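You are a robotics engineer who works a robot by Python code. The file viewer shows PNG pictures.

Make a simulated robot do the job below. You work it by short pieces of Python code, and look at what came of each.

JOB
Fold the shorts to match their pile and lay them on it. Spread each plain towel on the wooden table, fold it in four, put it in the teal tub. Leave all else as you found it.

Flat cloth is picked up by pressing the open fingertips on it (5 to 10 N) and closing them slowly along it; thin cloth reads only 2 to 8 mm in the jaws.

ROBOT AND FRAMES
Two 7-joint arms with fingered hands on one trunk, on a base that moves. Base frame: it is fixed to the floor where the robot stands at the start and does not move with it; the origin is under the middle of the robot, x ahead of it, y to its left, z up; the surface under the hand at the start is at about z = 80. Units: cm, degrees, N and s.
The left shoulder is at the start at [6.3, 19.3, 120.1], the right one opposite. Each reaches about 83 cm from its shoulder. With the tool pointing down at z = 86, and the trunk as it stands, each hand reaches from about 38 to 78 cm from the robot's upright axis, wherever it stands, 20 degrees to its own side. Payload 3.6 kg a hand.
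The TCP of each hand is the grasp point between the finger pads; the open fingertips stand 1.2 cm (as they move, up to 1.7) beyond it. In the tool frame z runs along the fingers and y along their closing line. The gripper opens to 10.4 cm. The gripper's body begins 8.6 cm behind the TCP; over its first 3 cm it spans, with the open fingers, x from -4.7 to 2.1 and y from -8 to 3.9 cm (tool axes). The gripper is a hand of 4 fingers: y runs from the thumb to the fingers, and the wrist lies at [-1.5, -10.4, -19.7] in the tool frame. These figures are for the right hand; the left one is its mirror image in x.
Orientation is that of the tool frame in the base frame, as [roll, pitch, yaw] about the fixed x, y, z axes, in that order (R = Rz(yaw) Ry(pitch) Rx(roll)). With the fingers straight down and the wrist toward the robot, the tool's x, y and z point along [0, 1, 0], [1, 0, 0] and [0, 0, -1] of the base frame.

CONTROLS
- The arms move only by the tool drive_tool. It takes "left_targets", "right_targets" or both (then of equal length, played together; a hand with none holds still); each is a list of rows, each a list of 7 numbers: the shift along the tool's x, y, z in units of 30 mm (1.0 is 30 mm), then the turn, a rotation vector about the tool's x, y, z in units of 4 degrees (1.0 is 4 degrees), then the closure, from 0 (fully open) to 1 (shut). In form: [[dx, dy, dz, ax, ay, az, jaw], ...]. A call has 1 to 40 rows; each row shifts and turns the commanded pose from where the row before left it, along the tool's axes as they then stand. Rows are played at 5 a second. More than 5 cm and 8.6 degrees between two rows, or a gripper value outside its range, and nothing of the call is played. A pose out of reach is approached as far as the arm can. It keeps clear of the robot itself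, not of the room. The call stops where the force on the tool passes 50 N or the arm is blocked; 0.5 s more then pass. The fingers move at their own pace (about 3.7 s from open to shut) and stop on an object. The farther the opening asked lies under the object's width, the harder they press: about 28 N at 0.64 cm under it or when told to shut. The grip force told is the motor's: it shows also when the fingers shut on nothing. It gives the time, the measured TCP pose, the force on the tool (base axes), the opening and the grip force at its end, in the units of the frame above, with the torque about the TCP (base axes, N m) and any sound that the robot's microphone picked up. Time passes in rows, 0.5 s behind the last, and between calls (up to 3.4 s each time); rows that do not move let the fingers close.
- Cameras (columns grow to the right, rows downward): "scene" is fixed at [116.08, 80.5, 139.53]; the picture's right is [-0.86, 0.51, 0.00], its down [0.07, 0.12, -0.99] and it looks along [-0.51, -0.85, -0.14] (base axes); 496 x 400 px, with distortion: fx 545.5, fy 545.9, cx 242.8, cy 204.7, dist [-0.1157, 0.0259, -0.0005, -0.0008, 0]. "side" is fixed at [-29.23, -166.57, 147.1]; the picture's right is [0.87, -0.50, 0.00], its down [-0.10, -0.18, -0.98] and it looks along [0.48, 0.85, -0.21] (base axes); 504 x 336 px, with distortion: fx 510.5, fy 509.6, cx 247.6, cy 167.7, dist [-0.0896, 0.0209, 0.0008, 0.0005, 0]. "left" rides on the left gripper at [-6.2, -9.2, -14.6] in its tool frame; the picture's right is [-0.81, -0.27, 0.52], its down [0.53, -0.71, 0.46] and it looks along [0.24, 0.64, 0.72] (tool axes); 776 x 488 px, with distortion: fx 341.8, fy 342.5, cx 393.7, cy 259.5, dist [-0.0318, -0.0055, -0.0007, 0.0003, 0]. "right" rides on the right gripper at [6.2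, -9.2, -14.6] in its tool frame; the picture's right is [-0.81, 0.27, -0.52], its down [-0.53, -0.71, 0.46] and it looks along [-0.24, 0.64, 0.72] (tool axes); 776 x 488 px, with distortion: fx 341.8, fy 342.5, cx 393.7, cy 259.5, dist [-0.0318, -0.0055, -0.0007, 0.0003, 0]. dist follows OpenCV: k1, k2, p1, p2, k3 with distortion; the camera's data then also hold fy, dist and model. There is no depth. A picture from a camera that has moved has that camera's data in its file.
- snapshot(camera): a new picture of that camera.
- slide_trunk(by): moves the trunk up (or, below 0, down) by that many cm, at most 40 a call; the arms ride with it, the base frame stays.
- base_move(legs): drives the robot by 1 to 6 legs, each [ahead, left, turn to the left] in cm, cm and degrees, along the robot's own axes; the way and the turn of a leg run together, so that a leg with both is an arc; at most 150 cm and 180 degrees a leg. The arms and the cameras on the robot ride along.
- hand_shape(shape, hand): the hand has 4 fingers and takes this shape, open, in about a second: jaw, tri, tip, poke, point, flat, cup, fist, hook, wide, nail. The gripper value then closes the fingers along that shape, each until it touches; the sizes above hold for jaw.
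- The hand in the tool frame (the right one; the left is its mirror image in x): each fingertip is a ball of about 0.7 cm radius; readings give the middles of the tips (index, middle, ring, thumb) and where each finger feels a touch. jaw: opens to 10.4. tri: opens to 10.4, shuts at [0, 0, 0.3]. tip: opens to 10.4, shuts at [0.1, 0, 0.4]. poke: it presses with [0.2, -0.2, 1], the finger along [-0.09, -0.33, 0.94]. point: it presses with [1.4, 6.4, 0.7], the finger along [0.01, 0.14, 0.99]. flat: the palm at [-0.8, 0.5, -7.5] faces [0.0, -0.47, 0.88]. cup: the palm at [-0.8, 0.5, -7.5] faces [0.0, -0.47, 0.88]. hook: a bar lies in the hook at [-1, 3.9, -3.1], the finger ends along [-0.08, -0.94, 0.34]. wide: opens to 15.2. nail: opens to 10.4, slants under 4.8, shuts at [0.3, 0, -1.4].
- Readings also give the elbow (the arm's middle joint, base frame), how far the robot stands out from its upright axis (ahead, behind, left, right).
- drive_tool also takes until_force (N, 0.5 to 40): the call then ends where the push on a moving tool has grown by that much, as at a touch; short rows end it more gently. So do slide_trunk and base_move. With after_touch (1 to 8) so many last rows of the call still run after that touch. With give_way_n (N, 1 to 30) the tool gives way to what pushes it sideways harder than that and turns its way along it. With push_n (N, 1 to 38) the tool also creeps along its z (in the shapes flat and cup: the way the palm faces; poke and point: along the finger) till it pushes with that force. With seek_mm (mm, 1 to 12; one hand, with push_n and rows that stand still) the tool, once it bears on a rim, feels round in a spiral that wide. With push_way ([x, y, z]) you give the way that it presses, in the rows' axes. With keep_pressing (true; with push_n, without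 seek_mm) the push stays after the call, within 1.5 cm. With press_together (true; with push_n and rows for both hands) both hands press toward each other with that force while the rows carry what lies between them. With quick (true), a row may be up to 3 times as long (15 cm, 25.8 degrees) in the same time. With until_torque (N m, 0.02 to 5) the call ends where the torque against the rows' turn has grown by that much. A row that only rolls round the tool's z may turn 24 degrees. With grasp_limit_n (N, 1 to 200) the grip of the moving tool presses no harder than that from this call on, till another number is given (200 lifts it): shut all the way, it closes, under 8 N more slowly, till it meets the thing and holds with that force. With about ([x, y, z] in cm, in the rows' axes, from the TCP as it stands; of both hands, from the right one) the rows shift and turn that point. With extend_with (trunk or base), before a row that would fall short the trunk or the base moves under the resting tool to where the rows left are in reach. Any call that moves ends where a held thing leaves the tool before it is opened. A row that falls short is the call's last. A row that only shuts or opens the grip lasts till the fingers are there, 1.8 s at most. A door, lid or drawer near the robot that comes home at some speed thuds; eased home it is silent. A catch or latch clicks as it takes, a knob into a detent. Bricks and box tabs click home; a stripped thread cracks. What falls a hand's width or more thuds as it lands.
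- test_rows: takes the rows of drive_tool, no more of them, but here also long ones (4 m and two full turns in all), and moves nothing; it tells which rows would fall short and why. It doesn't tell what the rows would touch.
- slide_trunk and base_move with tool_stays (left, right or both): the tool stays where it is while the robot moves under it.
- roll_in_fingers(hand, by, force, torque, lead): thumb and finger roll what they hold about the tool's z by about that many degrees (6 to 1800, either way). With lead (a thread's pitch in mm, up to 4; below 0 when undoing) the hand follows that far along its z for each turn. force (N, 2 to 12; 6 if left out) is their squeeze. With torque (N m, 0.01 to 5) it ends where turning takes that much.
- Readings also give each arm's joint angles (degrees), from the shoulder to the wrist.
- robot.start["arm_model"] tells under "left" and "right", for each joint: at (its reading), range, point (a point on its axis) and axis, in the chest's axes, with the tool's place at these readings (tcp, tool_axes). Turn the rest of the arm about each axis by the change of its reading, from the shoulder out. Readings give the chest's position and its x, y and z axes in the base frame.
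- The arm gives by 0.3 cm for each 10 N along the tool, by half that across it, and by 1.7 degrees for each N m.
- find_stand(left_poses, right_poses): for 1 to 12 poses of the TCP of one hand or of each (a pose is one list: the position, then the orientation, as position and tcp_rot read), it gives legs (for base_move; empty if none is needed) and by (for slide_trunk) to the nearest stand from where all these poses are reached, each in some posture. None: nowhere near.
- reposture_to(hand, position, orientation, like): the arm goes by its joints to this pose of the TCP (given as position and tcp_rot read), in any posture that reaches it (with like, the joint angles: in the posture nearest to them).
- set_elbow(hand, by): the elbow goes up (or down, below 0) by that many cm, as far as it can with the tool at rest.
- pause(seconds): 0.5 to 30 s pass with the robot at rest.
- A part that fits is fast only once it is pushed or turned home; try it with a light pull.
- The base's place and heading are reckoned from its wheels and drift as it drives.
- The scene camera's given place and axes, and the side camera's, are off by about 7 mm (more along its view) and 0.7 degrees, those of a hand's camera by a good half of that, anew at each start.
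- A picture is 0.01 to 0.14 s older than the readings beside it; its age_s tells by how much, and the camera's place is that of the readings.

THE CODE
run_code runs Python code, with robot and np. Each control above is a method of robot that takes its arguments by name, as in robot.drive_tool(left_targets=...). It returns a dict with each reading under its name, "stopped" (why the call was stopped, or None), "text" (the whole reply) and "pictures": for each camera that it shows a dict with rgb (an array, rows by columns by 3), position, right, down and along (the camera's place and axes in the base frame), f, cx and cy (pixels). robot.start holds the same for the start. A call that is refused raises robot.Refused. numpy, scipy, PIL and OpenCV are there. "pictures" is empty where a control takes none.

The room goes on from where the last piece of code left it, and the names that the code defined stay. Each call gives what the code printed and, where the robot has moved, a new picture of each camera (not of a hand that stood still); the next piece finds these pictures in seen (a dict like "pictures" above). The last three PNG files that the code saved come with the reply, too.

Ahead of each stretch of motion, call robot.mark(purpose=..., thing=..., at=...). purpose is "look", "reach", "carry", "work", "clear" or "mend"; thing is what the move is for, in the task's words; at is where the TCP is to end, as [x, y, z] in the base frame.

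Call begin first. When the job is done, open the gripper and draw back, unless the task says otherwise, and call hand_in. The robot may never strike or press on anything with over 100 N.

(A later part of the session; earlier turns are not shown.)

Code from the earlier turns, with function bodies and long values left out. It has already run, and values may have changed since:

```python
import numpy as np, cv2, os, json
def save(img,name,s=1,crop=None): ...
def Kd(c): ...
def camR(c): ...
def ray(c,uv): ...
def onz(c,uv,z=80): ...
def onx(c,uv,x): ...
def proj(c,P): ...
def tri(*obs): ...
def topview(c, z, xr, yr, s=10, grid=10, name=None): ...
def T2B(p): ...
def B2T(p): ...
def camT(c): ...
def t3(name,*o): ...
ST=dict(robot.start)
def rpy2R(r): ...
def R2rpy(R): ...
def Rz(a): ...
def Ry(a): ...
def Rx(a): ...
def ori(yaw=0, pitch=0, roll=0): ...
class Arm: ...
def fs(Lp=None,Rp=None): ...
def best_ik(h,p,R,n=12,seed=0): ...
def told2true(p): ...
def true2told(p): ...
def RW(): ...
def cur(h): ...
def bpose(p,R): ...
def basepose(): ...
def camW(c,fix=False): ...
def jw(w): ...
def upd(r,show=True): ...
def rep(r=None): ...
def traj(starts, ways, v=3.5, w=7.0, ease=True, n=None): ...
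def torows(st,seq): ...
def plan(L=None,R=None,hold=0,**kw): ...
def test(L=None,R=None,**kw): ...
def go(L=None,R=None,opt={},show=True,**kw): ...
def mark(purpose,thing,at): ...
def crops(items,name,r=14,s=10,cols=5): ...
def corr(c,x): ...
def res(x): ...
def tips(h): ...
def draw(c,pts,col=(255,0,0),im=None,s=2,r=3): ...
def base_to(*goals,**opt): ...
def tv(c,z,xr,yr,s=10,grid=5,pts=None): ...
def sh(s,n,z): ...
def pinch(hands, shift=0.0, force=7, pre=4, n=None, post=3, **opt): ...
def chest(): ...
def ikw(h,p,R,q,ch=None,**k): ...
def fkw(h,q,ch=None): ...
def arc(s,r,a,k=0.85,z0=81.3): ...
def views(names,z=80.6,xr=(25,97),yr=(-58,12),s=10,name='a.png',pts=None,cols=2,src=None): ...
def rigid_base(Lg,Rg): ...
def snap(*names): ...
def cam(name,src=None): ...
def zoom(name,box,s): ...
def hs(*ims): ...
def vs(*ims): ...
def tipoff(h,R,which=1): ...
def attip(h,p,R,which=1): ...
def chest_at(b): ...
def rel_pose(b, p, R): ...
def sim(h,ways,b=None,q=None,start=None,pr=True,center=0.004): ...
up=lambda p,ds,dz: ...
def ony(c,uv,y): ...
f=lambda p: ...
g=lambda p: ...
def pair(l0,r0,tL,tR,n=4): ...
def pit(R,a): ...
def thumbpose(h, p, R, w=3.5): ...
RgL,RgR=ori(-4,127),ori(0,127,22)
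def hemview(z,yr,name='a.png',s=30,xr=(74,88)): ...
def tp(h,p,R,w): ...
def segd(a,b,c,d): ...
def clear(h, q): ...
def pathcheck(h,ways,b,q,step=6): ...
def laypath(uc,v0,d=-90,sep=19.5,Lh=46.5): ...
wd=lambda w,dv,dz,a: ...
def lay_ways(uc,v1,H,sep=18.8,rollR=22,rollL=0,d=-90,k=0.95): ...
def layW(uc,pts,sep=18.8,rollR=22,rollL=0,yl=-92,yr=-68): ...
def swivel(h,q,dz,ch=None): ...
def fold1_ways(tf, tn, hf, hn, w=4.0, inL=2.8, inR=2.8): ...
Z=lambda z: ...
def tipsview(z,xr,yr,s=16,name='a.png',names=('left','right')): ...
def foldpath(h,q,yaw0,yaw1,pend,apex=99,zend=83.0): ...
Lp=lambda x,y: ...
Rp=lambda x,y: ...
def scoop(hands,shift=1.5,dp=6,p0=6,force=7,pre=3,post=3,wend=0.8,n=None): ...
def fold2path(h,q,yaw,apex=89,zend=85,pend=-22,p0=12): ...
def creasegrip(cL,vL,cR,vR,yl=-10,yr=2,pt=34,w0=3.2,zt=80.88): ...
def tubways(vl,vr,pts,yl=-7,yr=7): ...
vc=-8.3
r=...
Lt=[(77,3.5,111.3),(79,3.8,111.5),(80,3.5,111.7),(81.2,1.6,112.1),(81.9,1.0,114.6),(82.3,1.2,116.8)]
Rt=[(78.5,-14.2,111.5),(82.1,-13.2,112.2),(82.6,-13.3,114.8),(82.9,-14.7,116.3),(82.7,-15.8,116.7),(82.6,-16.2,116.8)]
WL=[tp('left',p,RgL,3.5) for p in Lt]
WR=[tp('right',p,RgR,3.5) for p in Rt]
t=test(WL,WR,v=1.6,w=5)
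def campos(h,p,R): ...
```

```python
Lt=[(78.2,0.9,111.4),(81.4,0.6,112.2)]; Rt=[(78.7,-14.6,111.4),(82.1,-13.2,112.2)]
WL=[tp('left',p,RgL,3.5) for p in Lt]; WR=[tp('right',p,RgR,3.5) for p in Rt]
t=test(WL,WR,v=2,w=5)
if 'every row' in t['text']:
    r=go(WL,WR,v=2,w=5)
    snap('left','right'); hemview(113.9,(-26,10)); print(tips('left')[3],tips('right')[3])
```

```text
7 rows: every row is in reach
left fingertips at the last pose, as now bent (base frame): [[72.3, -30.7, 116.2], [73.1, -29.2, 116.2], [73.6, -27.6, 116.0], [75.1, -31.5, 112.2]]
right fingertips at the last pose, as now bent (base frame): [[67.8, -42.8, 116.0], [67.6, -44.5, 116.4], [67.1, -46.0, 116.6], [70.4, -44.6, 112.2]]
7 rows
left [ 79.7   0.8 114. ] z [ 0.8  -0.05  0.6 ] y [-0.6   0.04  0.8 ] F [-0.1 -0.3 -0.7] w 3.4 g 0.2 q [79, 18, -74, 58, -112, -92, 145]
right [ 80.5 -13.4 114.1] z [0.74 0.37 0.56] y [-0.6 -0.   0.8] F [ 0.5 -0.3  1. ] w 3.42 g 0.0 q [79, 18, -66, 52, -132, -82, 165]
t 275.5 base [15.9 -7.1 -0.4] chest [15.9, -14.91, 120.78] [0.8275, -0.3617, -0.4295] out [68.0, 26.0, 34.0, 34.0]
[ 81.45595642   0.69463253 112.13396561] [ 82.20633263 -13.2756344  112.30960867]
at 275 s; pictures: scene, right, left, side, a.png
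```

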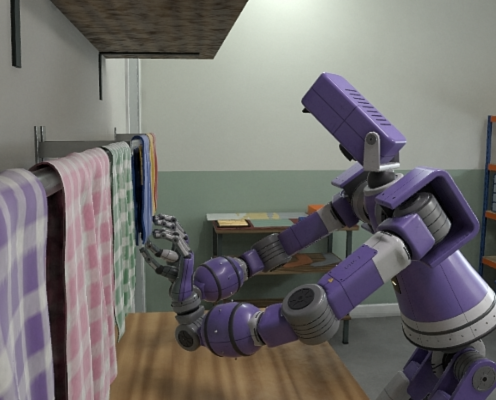

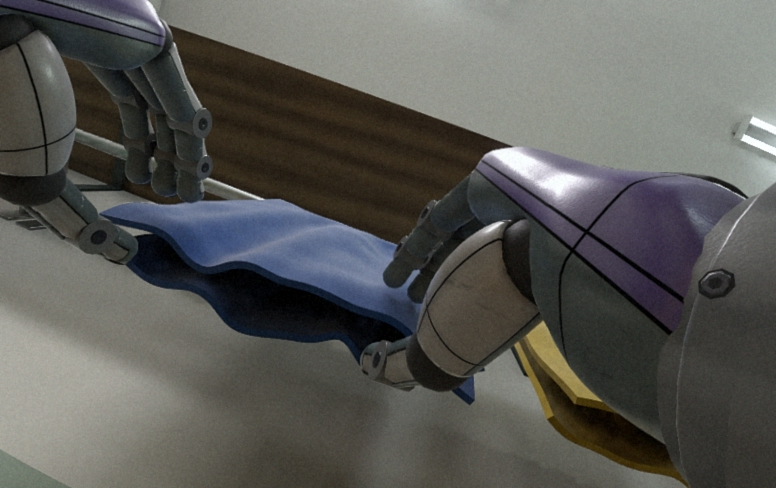

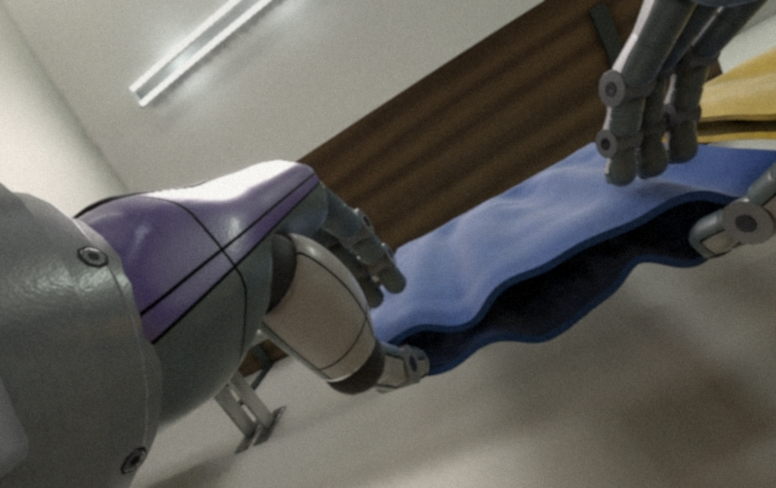

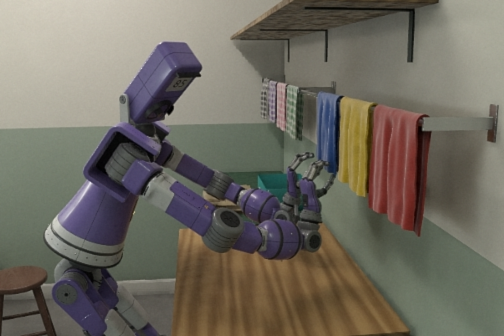

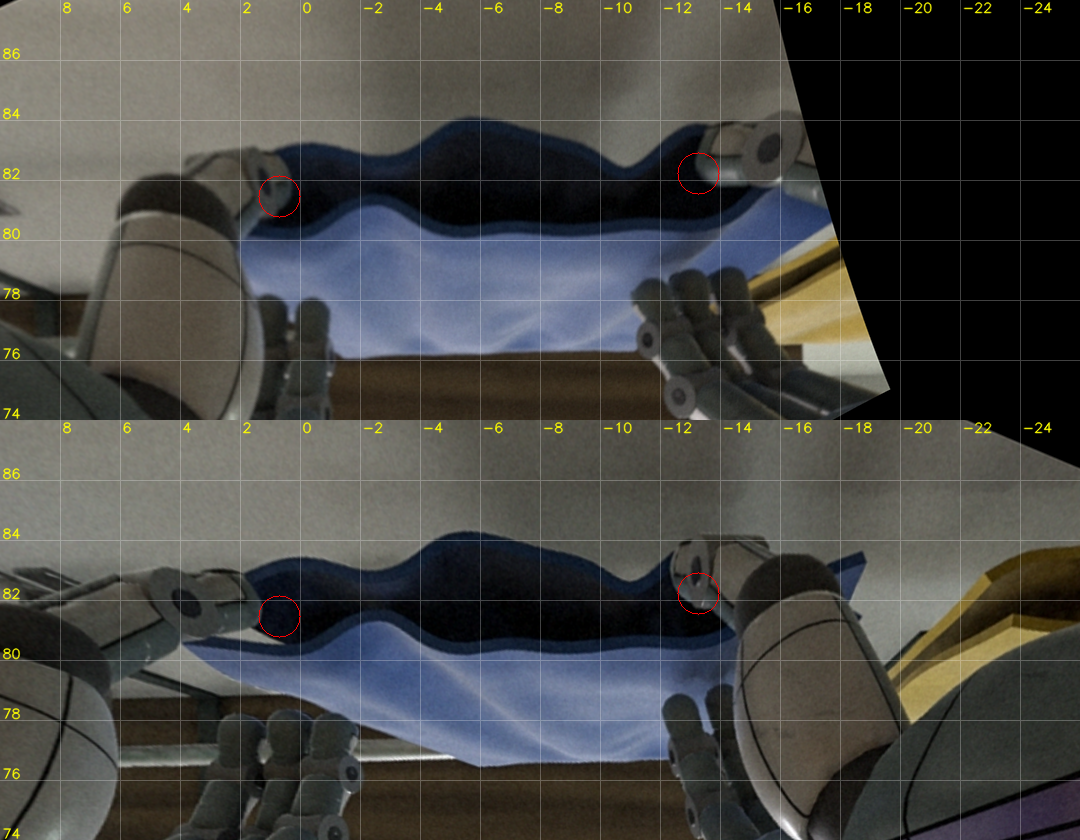

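```python
Lt=[(82.0,0.7,114.6),(82.5,0.8,116.3),(82.4,1.0,116.7),(82.3,1.2,116.8)]
Rt=[(82.6,-12.8,114.6),(83.2,-12.8,116.2),(83.1,-14.6,116.6),(82.8,-16.2,116.8)]
WL=[tp('left',p,RgL,3.5) for p in Lt]; WR=[tp('right',p,RgR,3.5) for p in Rt]
t=test(WL,WR,v=1.2,w=5)
if 'every row' in t['text']:
    r=go(WL,WR,v=1.2,w=5)
    snap('left','right'); hemview(114.2,(-26,10)); print(tips('left')[3],tips('right')[3])
```

```text
8 rows: every row is in reach
left fingertips at the last pose, as now bent (base frame): [[73.3, -30.5, 120.8], [74.1, -29.0, 120.8], [74.7, -27.4, 120.6], [76.2, -31.3, 116.8]]
right fingertips at the last pose, as now bent (base frame): [[67.2, -45.7, 120.6], [67.1, -47.4, 121.0], [66.6, -48.9, 121.2], [69.8, -47.5, 116.8]]
8 rows
left [ 80.6   1.3 118.6] z [ 0.8  -0.05  0.6 ] y [-0.6   0.05  0.8 ] F [-0.2  0.1 -0.6] w 3.4 g 0.0 q [83, 21, -72, 64, -110, -86, 143]
right [ 81.2 -16.2 118.6] z [0.74 0.38 0.56] y [-0.6  0.   0.8] F [ 0.3 -0.3  1.2] w 3.42 g 0.0 q [82, 24, -65, 59, -129, -77, 166]
t 277.4 base [15.9 -7.1 -0.4] chest [15.89, -14.92, 120.78] [0.8275, -0.3617, -0.4295] out [68.0, 26.0, 35.0, 37.0]
[ 82.34425657   1.1535005  116.79077232] [ 82.84014989 -16.14783721 116.87138341]
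at 278 s; pictures: scene, right, left, side, a.png
```

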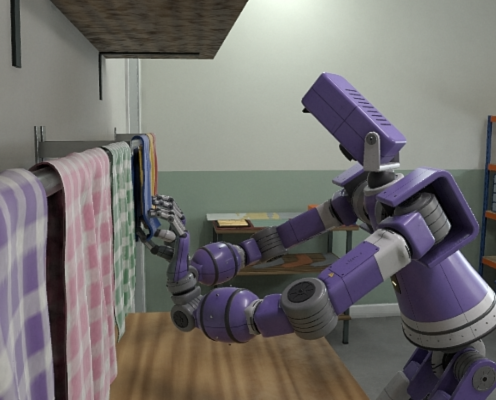

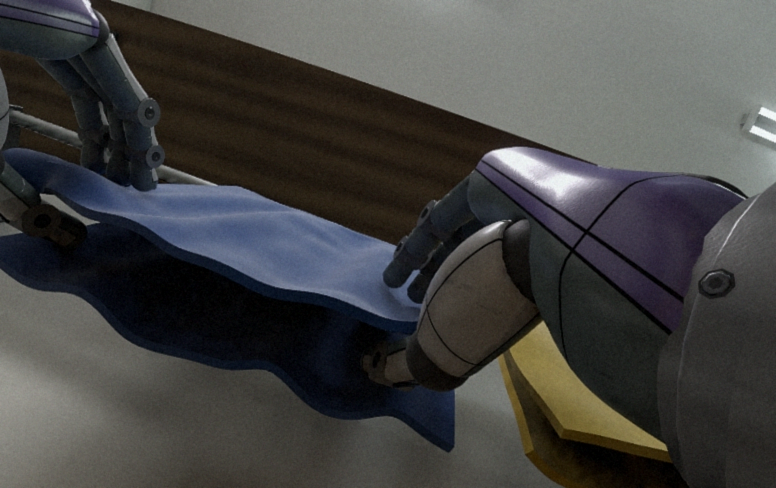

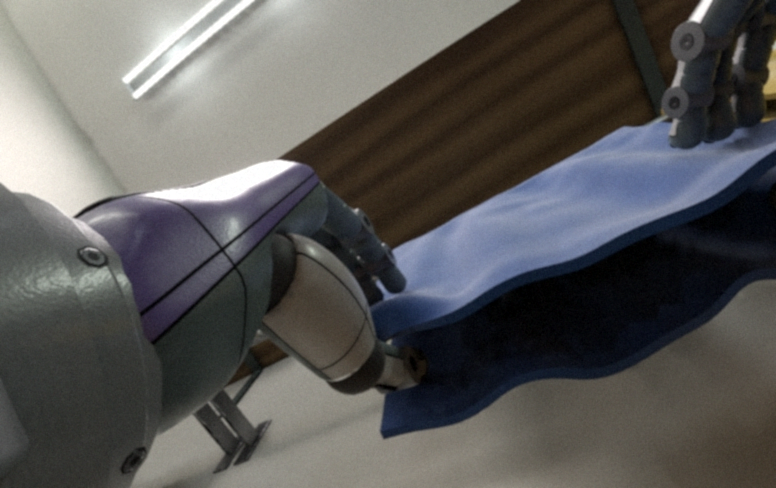

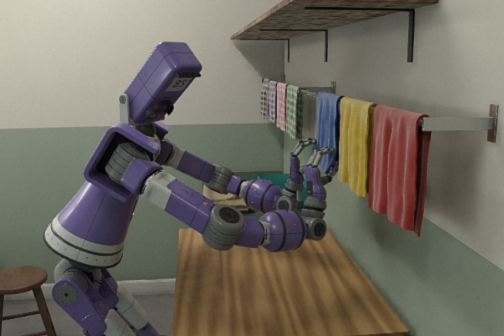

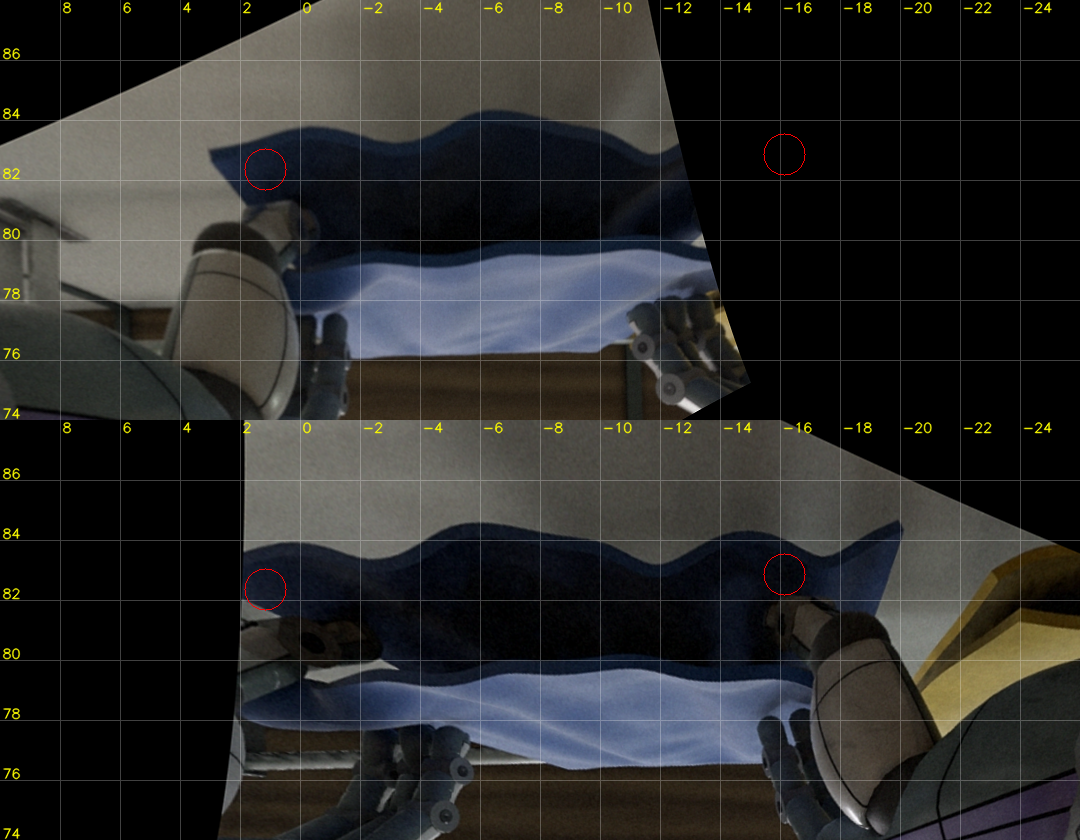

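```python
r=go([tp('left',(82.3,1.2,116.8),RgL,0)],[tp('right',(82.8,-16.2,116.8),RgR,0)],n=7,ease=False,hold=3)
snap('left','right')
```

```text
10 rows
left [ 81.6   1.3 117.2] z [ 0.8  -0.06  0.6 ] y [-0.6   0.04  0.8 ] F [-0.3  0.1 -0.4] w 0.27 g 28.3 q [83, 18, -73, 57, -111, -88, 147]
right [ 82.2 -16.3 117.3] z [0.74 0.38 0.56] y [-0.6  0.   0.8] F [0.4 0.2 1.2] w 0.73 g 27.7 q [83, 21, -66, 52, -130, -80, 169]
t 281.2 base [15.9 -7.1 -0.4] chest [15.88, -14.91, 120.78] [0.8275, -0.3617, -0.4294] out [68.0, 26.0, 34.0, 36.0]
at 281 s; pictures: scene, right, left, side
```

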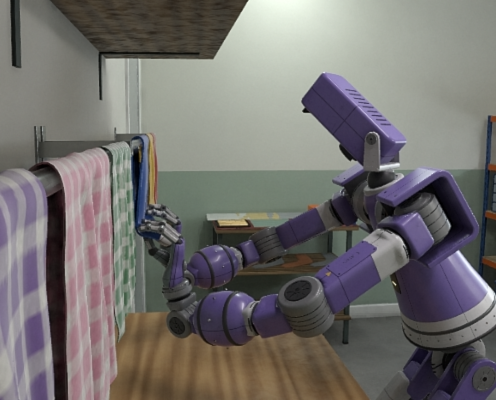

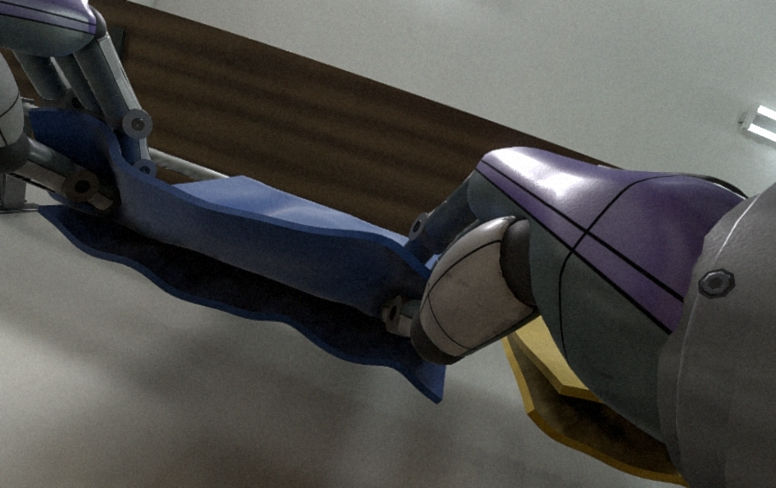

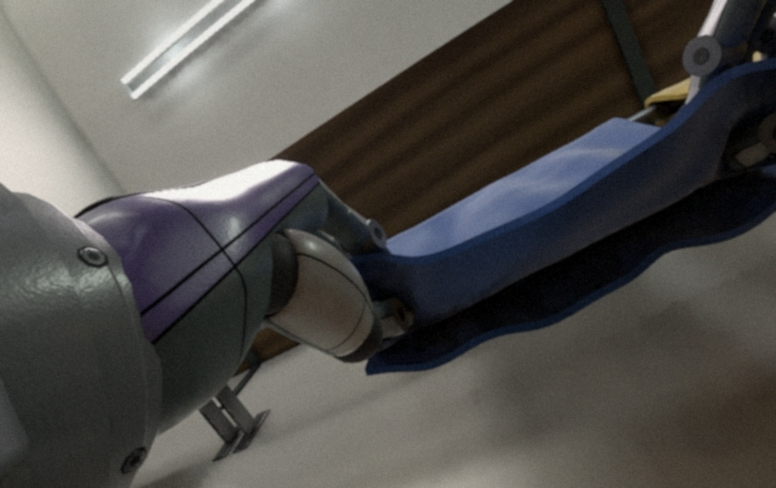

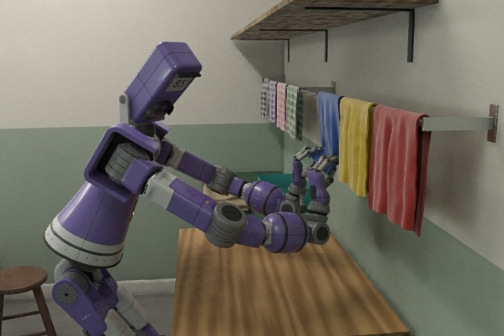

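```python
vc=-7.5; sep=18.2
mark('carry','blue towel',(63,17.5,82.6))
WL=[((76,vc+9.0,120),ori(-4,115)),((70.5,vc+sep/2,133),ori(-4,85))]
WR=[((76,vc-9.0,120),ori(0,115,22)),((70.5,vc-sep/2,133),ori(0,85,22))]
t=test(WL,WR,v=2.5,w=5)
if 'every row' in t['text']:
    r=go(WL,WR,v=2.5,w=5)
    if not r['stopped']:
        r=base_to((-16,basepose()[1],0))
```

```text
11 rows: every row is in reach
left fingertips at the last pose, as now bent (base frame): [[65.6, -27.3, 134.1], [66.1, -25.4, 133.4], [66.8, -23.8, 133.4], [65.3, -26.5, 133.1]]
right fingertips at the last pose, as now bent (base frame): [[58.7, -42.3, 134.1], [58.5, -44.3, 133.8], [58.3, -45.8, 133.4], [58.0, -42.9, 133.1]]
11 rows
left [ 70.5   1.7 133. ] z [ 0.99 -0.07 -0.09] y [ 0.09 -0.    1.  ] F [-0.3 -0.9 -0.7] w 0.26 g 27.9 q [94, 42, -56, 134, -27, -72, 72]
right [ 70.4 -16.7 132.9] z [ 0.93  0.37 -0.08] y [0.08 0.   1.  ] F [0.6 1.  1.2] w 0.48 g 27.7 q [89, 51, -51, 132, -23, -47, 88]
t 284.4 base [15.9 -7.1 -0.4] chest [15.88, -14.91, 120.76] [0.8274, -0.3617, -0.4296] out [57.0, 26.0, 46.0, 50.0]
left [ 38.4   2.5 133. ] z [ 0.99 -0.06 -0.08] y [ 0.08 -0.    1.  ] F [-0.  -0.7 -0.9] w 0.26 g 28.2 q [94, 42, -56, 134, -27, -72, 72]
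right [ 38.5 -15.8 133. ] z [ 0.92  0.38 -0.08] y [0.08 0.   1.  ] F [0.7 0.9 0.8] w 0.48 g 27.6 q [89, 51, -51, 131, -23, -47, 88]
t 286.9 base [-15.7  -7.3   0.2] chest [-13.42, -2.0, 120.77] [0.8314, -0.3529, -0.4291] out [57.0, 26.0, 46.0, 50.0]
at 287 s; pictures: scene, right, left, side
```

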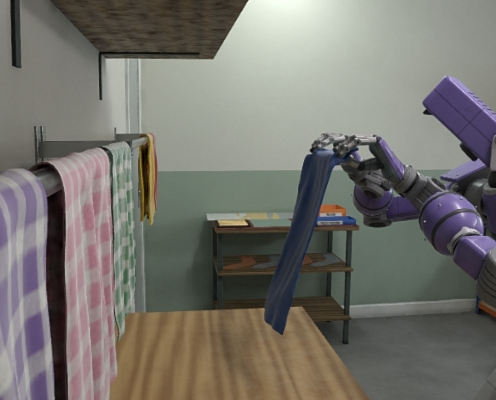

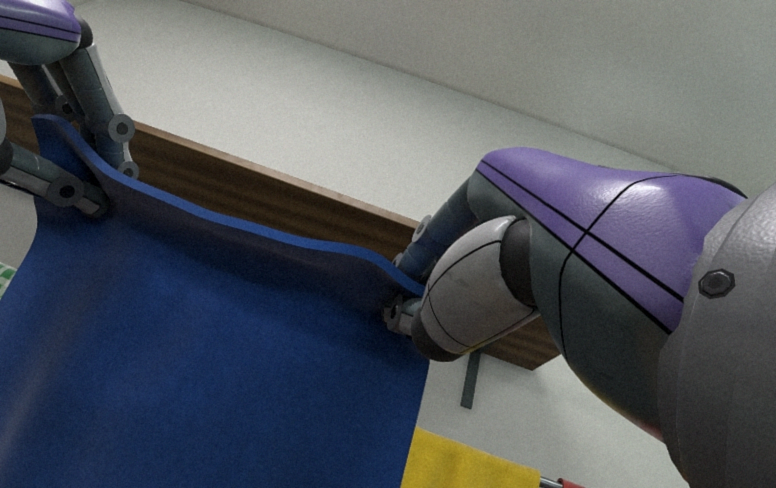

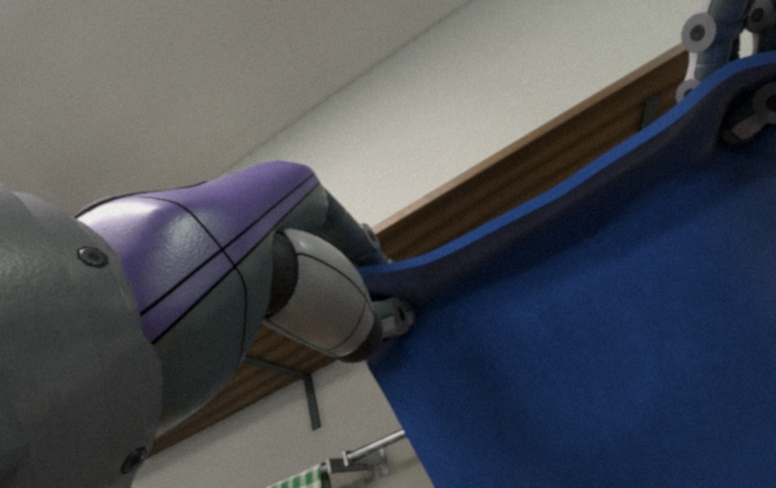

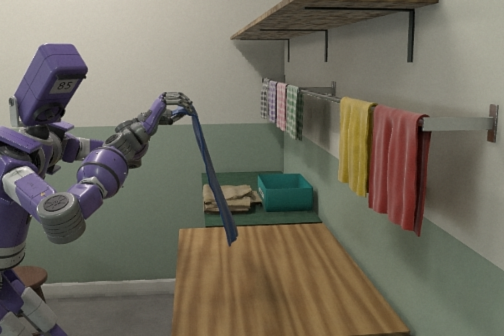

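```python
r=base_to((8,22,-45))
print(r['stopped'],ST['left_elbow'])
W=layW(56,[(-27,126,36),(-24,123,36),(-6,102.5,34)],sep=18.2,yl=-88)
Lw,Rw=pair(cur('left'),cur('right'),W['left'][0],W['right'][0],3)
t=test(Lw+W['left'][1:],Rw+W['right'][1:],v=2.5,w=5)
sim('left',Lw+W['left'][1:]); sim('right',Rw+W['right'][1:])
```

```text
left [ 52.8  -9.5 133. ] z [ 0.67 -0.74 -0.08] y [ 0.06 -0.06  1.  ] F [-0.6 -0.4 -0.8] w 0.24 g 28.5 q [94, 42, -56, 134, -27, -72, 72]
right [ 40.1 -22.6 133. ] z [ 0.92 -0.37 -0.08] y [ 0.06 -0.06  1.  ] F [0.7 0.3 0.6] w 0.46 g 27.9 q [89, 51, -51, 131, -23, -47, 88]
t 294.3 base [  6.8  21.7 -44.4] chest [16.91, 13.05, 120.77] [0.3462, -0.8341, -0.4294] out [57.0, 26.0, 46.0, 50.0]
None [62.0, 4.1, 112.2]
27 rows: every row is in reach
left fingertips at the last pose, as now bent (base frame): [[56.5, -32.2, 102.8], [58.3, -31.9, 102.6], [60.0, -32.4, 102.6], [57.1, -31.1, 102.6]]
right fingertips at the last pose, as now bent (base frame): [[41.3, -25.0, 102.9], [39.9, -25.2, 102.3], [38.2, -24.9, 101.8], [40.6, -24.0, 102.6]]
  left [ 58. -15. 131.] q [102, 47, -57, 118, 2, -49, 67] err 0.0 elbow [ 56.  30. 116.]
  left [ 62. -21. 128.] q [122, 44, -77, 92, 47, -26, 41] err 0.0 elbow [ 56.  28. 123.]
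  left [ 65. -27. 126.] q [126, 21, -76, 43, 116, -43, -31] err 0.0 elbow [ 52.  17. 126.]
  left [ 65. -24. 123.] q [123, 31, -77, 58, 113, -38, -26] err 0.0 elbow [ 55.  21. 124.]
  left [ 65.  -6. 102.] q [92, 65, -72, 95, 121, -23, -43] err 0.0 elbow [ 55.  40. 115.]
  right [ 42. -24. 131.] q [97, 46, -54, 130, -4, -67, 80] err 0.0 elbow [  0. -27. 114.]
  right [ 44. -26. 128.] q [104, 37, -54, 123, 9, -84, 76] err 0.0 elbow [  5. -27. 116.]
  right [ 47. -27. 126.] q [109, 26, -54, 108, 18, -95, 76] err 0.0 elbow [ 11. -25. 118.]
  right [ 47. -24. 123.] q [106, 25, -57, 114, 15, -99, 80] err 0.0 elbow [ 11. -25. 117.]
  right [ 47.  -6. 102.] q [77, 6, -77, 121, -24, -114, 89] err 0.0 elbow [ 16. -14. 101.]
at 294 s; pictures: scene, right, left, side
```

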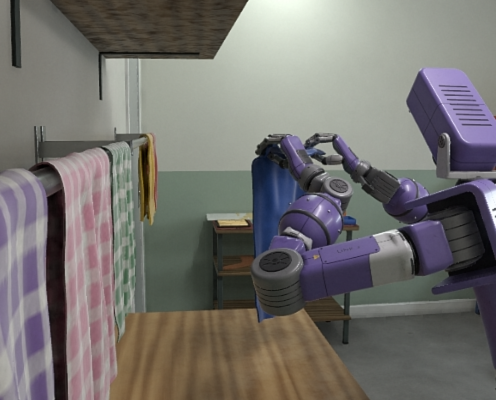

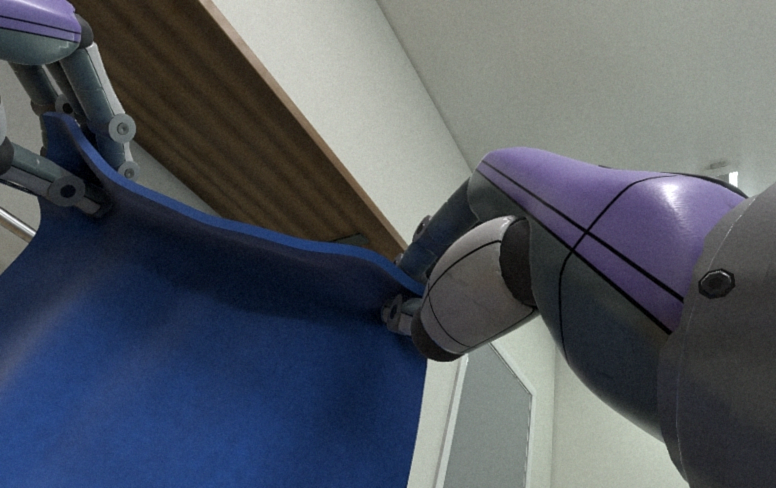

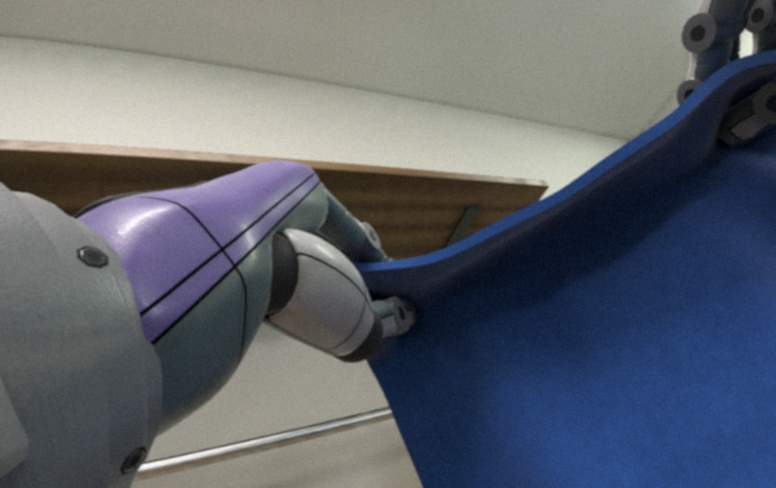

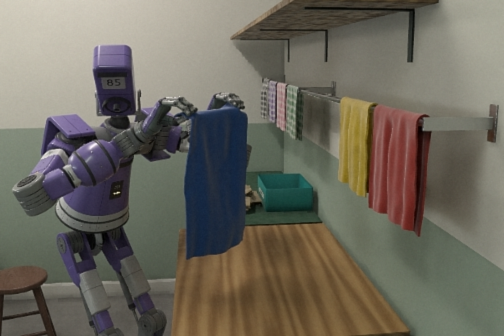

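```python
for h in ('left','right'): print([j['range'] for j in robot.start['arm_model'][h]['joints']] if 'joints' in robot.start['arm_model'][h] else robot.start['arm_model'][h].keys())
W2=layW(54.8,[(12.5-11.5,91,33),(17.5-11.5,82.6,30)],sep=18.2,yl=-88)
t=test(Lw+W['left'][1:]+W2['left'],Rw+W['right'][1:]+W2['right'],v=3,w=6)
q,_=sim('left',Lw+W['left'][1:]+W2['left']); q,_=sim('right',Rw+W['right'][1:]+W2['right'])
snap('side','scene')
c=cam('side'); 
print(tri((cam('side'),(187,256)),(cam('scene'),(300,322))) )
save(np.hstack([zoom('side',(150,90,290,280),4),zoom('scene',(220,130,360,320+0),4)]),'b.png')
```

```text
dict_keys(['at', 'range', 'point', 'axis', 'slides', 'tcp', 'tool_axes'])
dict_keys(['at', 'range', 'point', 'axis', 'slides', 'tcp', 'tool_axes'])
31 rows: every row is in reach
left fingertips at the last pose, as now bent (base frame): [[60.0, -20.7, 82.8], [61.8, -20.4, 82.6], [63.5, -20.9, 82.7], [60.6, -19.6, 82.7]]
right fingertips at the last pose, as now bent (base frame): [[44.9, -13.6, 82.9], [43.5, -13.7, 82.3], [41.8, -13.4, 81.9], [44.3, -12.6, 82.7]]
  left [ 58. -15. 131.] q [102, 47, -57, 118, 2, -49, 67] err 0.0 elbow [ 56.  30. 116.]
  left [ 62. -21. 128.] q [122, 44, -77, 92, 47, -26, 41] err 0.0 elbow [ 56.  28. 123.]
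  left [ 65. -27. 126.] q [126, 21, -76, 43, 116, -43, -31] err 0.0 elbow [ 52.  17. 126.]
  left [ 65. -24. 123.] q [123, 31, -77, 58, 113, -38, -26] err 0.0 elbow [ 55.  21. 124.]
  left [ 65.  -6. 102.] q [92, 65, -72, 95, 121, -23, -43] err 0.0 elbow [ 55.  40. 115.]
  left [64.  1. 91.] q [60, 69, -53, 95, 141, -21, -77] err 0.0 elbow [ 51.  45. 110.]
  left [64.  6. 83.] q [43, 65, -42, 87, 147, -27, -93] err 0.0 elbow [ 49.  46. 106.]
  right [ 42. -24. 131.] q [97, 46, -54, 130, -4, -67, 80] err 0.0 elbow [  0. -27. 114.]
  right [ 44. -26. 128.] q [104, 37, -54, 123, 9, -84, 76] err 0.0 elbow [  5. -27. 116.]
  right [ 47. -27. 126.] q [109, 26, -54, 108, 18, -95, 76] err 0.0 elbow [ 11. -25. 118.]
  right [ 47. -24. 123.] q [106, 25, -57, 114, 15, -99, 80] err 0.0 elbow [ 11. -25. 117.]
  right [ 47.  -6. 102.] q [77, 6, -77, 121, -24, -114, 89] err 0.0 elbow [ 16. -14. 101.]
  right [46.  1. 91.] q [63, 1, -90, 109, -37, -110, 100] err 0.0 elbow [14. -8. 95.]
  right [46.  6. 83.] q [54, -4, -94, 94, -42, -103, 110] err 0.0 elbow [12. -3. 93.]
(array([ 38.5, -17.2,  88.4]), [2.51, 2.51])
at 296 s; pictures: scene, side, b.png
```

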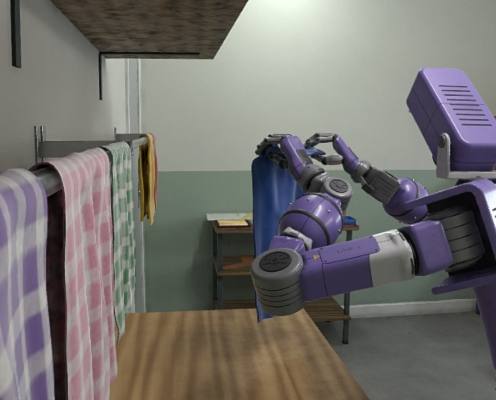

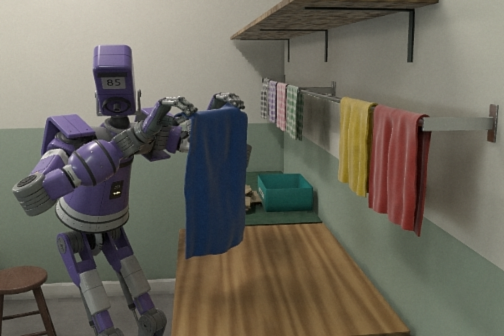

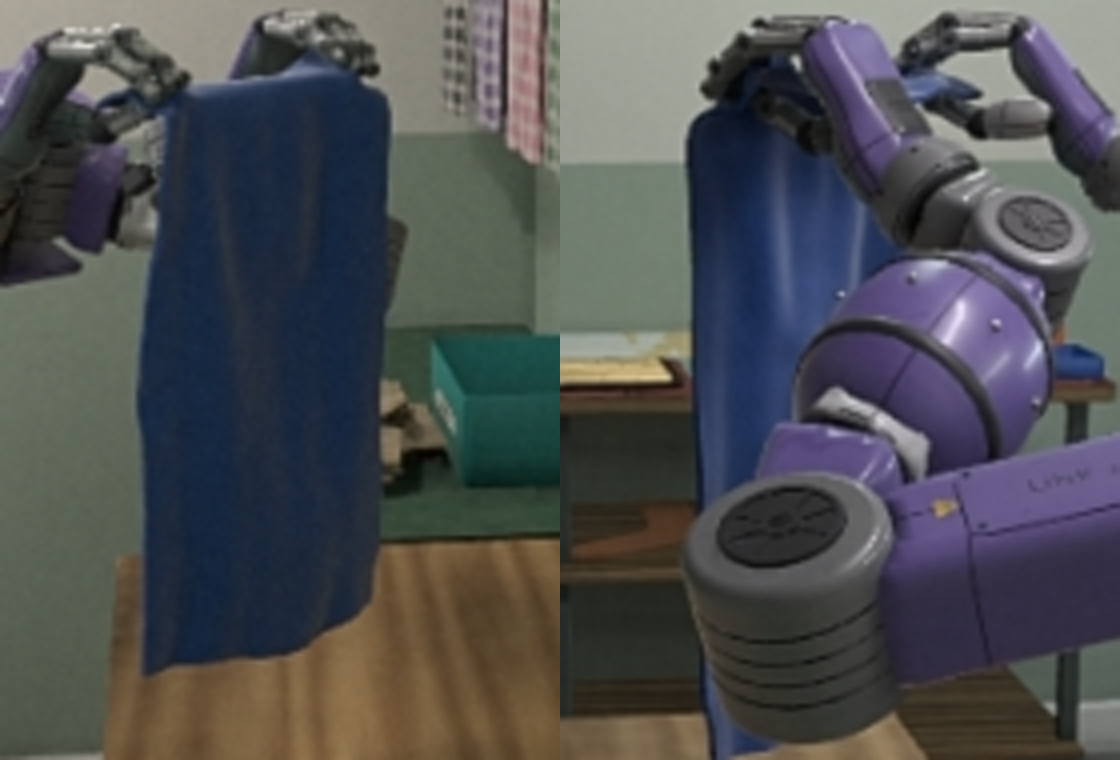

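```python
mark('work','blue towel',(63.5,17.5,82.6))
r=go(Lw+W['left'][1:],Rw+W['right'][1:],v=2.5,w=5)
snap()
views(['left','right','side','scene'],z=80.5,xr=(34,76),yr=(-36,10),s=12)
```

```text
27 rows
left [ 65.1  -5.9 102.5] z [ 0.02 -0.56 -0.83] y [ 0.03 -0.82  0.56] F [-1.6  0.2 -0.7] w 0.22 g 28.6 q [91, 65, -70, 95, 120, -22, -43]
right [ 46.9  -6.  102.4] z [ 0.54 -0.34 -0.77] y [ 0.31 -0.77  0.56] F [ 2.  -0.2  0.3] w 0.46 g 27.7 q [80, 6, -80, 121, -20, -115, 93]
t 302.2 base [  6.8  21.7 -44.3] chest [16.93, 13.02, 120.73] [0.3462, -0.8338, -0.4301] out [65.0, 26.0, 53.0, 27.0]
at 303 s; pictures: scene, right, left, side, a.png
```

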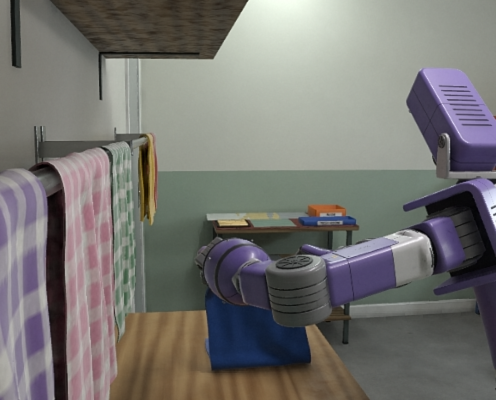

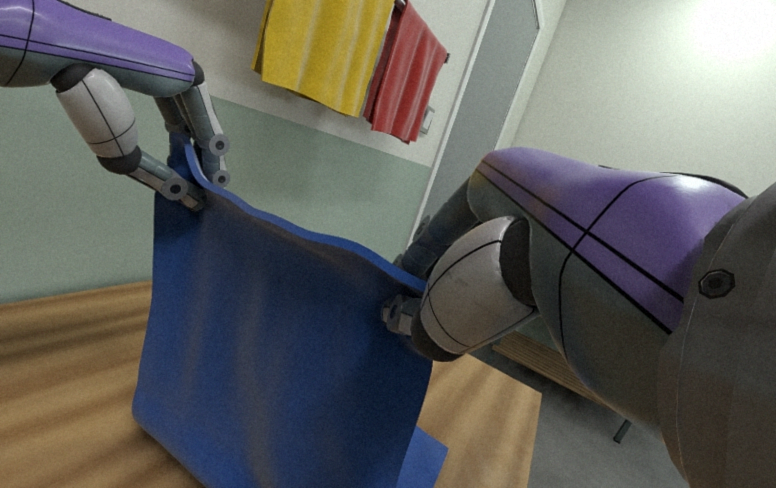

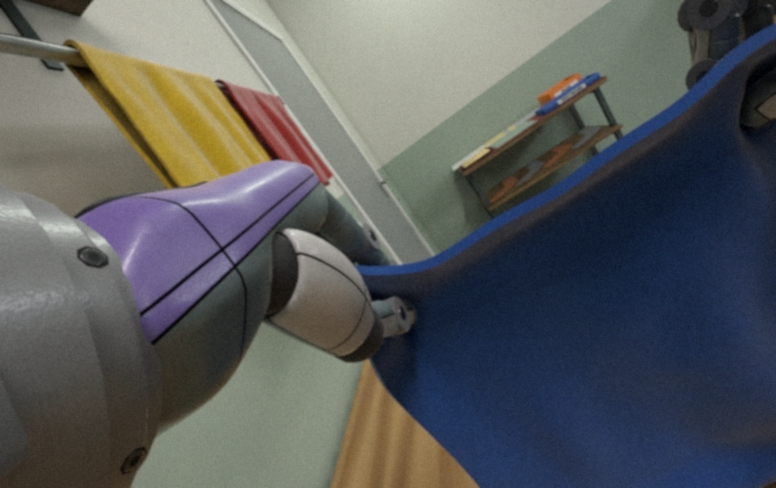

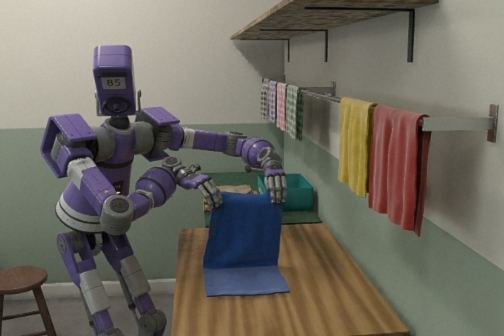

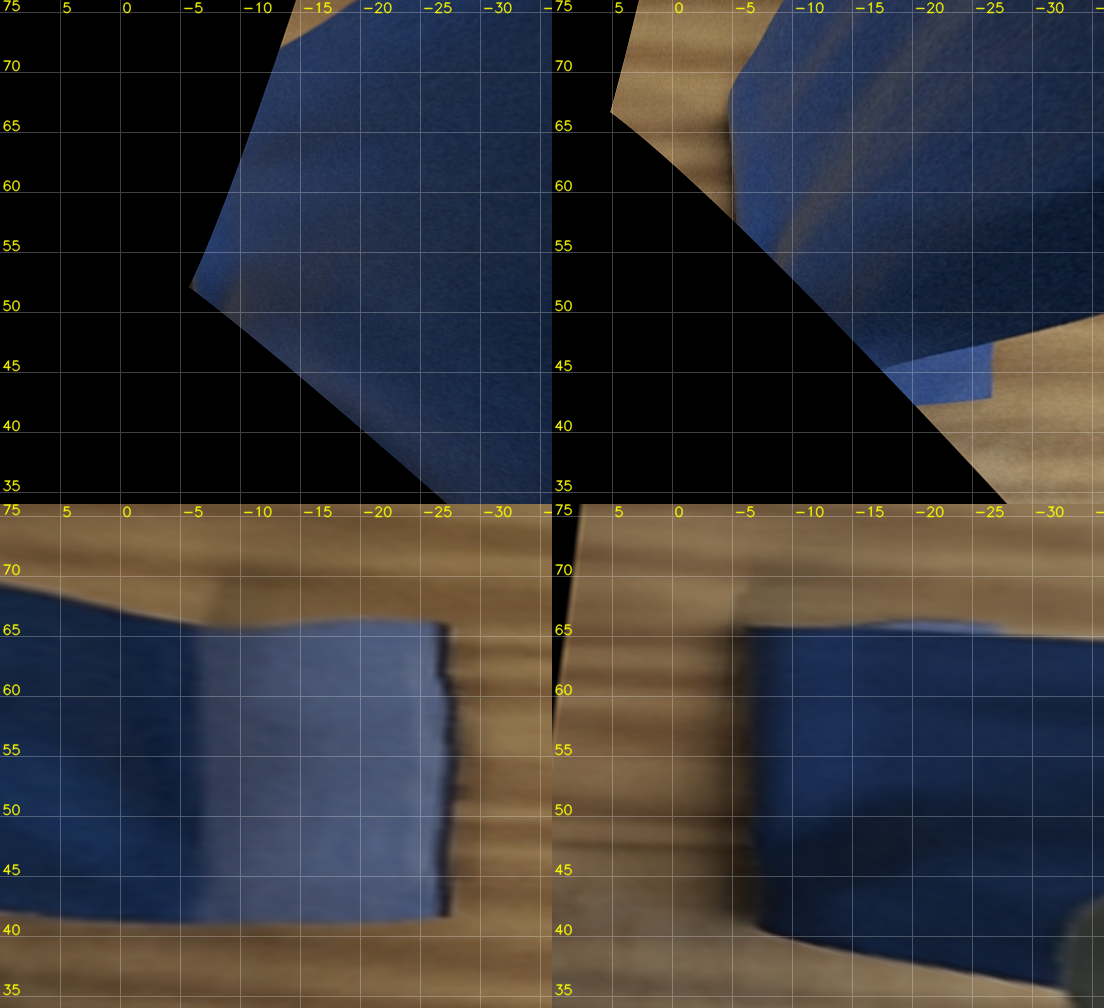

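```python
u,v,hd=basepose()
r=base_to((u-1.2,v+11.5,hd))
if not r['stopped']:
    v0=(cur('left')[0][1]+cur('right')[0][1])/2
    W2=layW(54.5,[(v0+7,91,33),(v0+12,82.7,30)],sep=17.9,yl=-88)
    t=test(W2['left'],W2['right'],v=2.2,w=5)
    if 'every row' in t['text']:
        r=go(W2['left'],W2['right'],v=2.2,w=5)
    snap()
    views(['left','right','side','scene'],z=80.5,xr=(34,76),yr=(-32,30),s=10)
```

```text
left [ 64.    5.6 102.4] z [ 0.02 -0.56 -0.83] y [ 0.03 -0.83  0.56] F [-1.7  0.1 -0.7] w 0.22 g 28.1 q [92, 65, -71, 95, 120, -22, -42]
right [ 45.7   5.5 102.4] z [ 0.54 -0.33 -0.77] y [ 0.32 -0.77  0.56] F [ 2.3 -0.2 -0.1] w 0.46 g 28.1 q [80, 6, -80, 121, -20, -115, 93]
t 304.8 base [  6.   33.  -44.2] chest [20.31, 24.02, 120.73] [0.3487, -0.8326, -0.4303] out [65.0, 26.0, 53.0, 27.0]
13 rows: every row is in reach
left fingertips at the last pose, as now bent (base frame): [[64.2, -9.9, 82.9], [66.0, -9.5, 82.7], [67.7, -10.1, 82.8], [64.7, -8.7, 82.7]]
right fingertips at the last pose, as now bent (base frame): [[49.4, -2.9, 83.1], [48.0, -3.0, 82.6], [46.3, -2.6, 82.0], [48.8, -1.8, 82.8]]
13 rows
left [63.5 17.7 82.7] z [ 0.02 -0.5  -0.86] y [ 0.03 -0.86  0.5 ] F [-0.2  0.3 -0.4] w 0.22 g 28.0 q [42, 63, -38, 85, 142, -29, -90]
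right [45.5 17.6 82.7] z [ 0.53 -0.29 -0.8 ] y [ 0.32 -0.8   0.5 ] F [ 0.9 -0.3  0.5] w 0.46 g 28.1 q [49, -5, -88, 92, -48, -98, 105]
t 308.0 base [  6.   33.  -44.2] chest [20.32, 24.08, 120.71] [0.3486, -0.8326, -0.4304] out [56.0, 26.0, 54.0, 26.0]
at 308 s; pictures: scene, right, left, side, a.png
```

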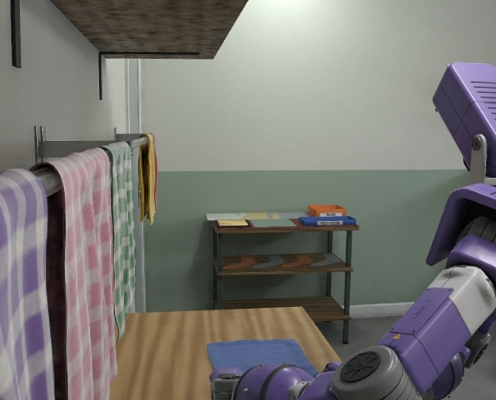

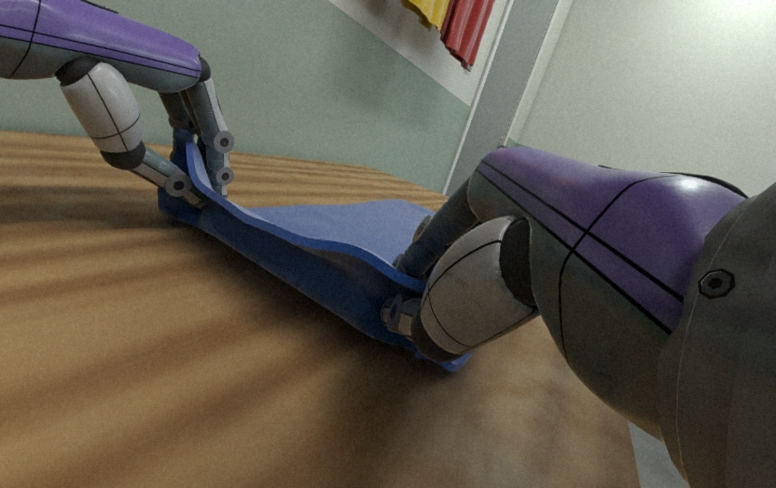

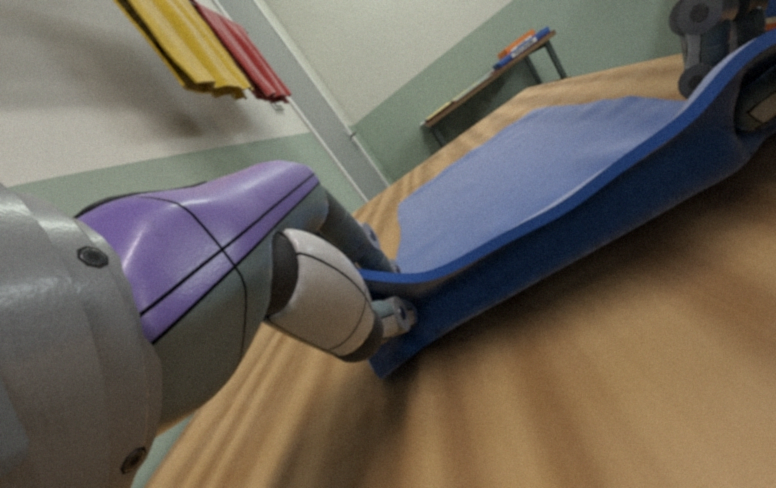

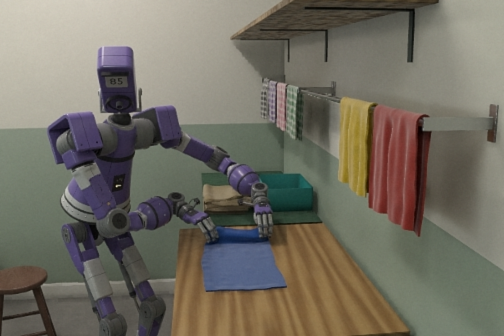

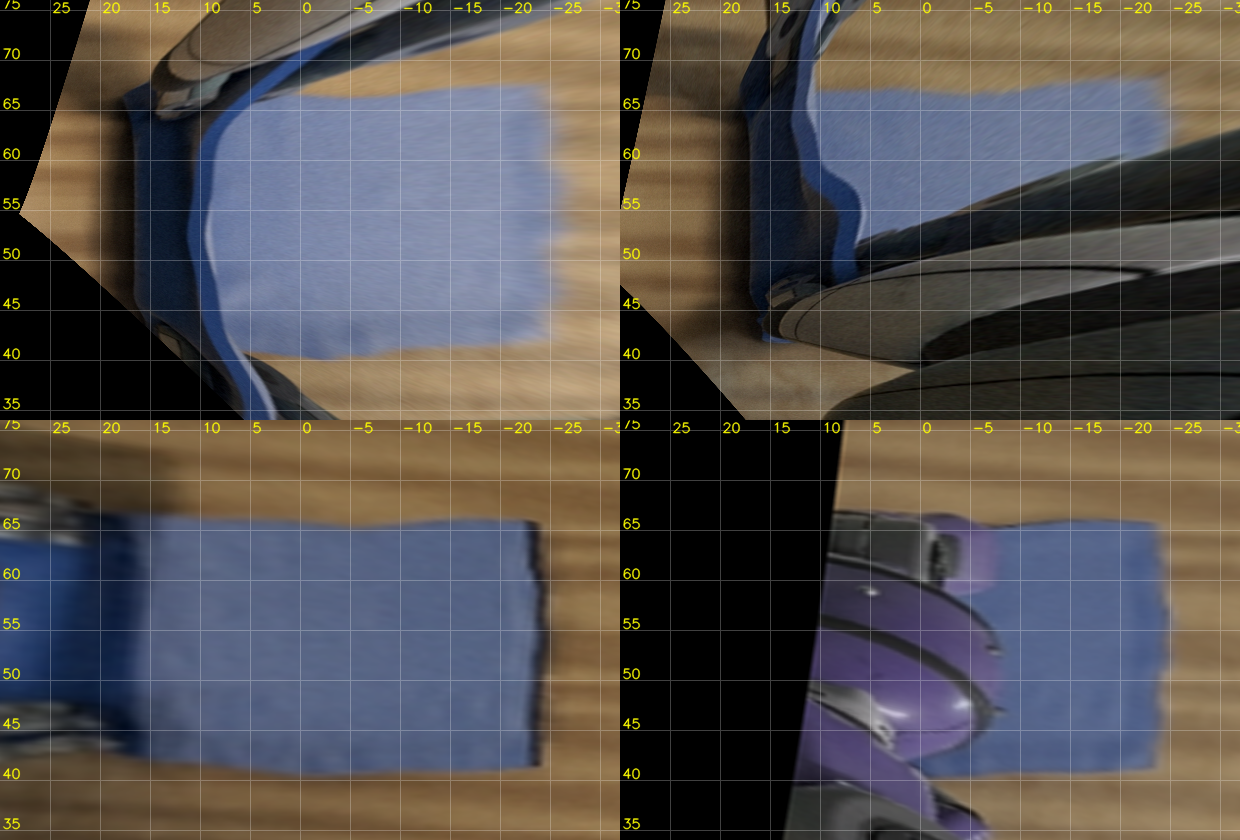

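```python
def release_lay():
    W={}
    for h in ('left','right'):
        p,R=cur(h); W[h]=[(p+[0,0.6,0.1],R,jw(2.4)),(p+[0,2.6,1.2],R,jw(2.6)),(p+[0,4.3,4.0],R,jw(3.2)),(p+[0,4.5,9],R,jw(4))]
    mark('clear',TW,W['left'][-1][0])
    go(W['left'][:1],W['right'][:1],n=4,ease=False,show=False)
    return go(W['left'][1:],W['right'][1:],v=1.8)
TW='blue towel'
r=release_lay()
snap()
views(['left','right','side','scene'],z=80.5,xr=(34,76),yr=(-32,30),s=10)
```

```text
8 rows
left [63.4 22.1 91.8] z [ 0.02 -0.5  -0.86] y [ 0.03 -0.86  0.5 ] F [ 0.2  0.1 -0.5] w 4.06 g 0.0 q [22, 75, -13, 99, 140, -32, -78]
right [45.5 22.1 91.6] z [ 0.52 -0.29 -0.8 ] y [ 0.32 -0.8   0.5 ] F [ 0.5 -0.3  0.2] w 3.94 g 0.0 q [50, -14, -87, 100, -50, -109, 93]
t 311.3 base [  6.   33.  -44.2] chest [20.32, 24.08, 120.74] [0.3487, -0.8328, -0.43] out [54.0, 26.0, 58.0, 26.0]
at 311 s; pictures: scene, right, left, side, a.png
```

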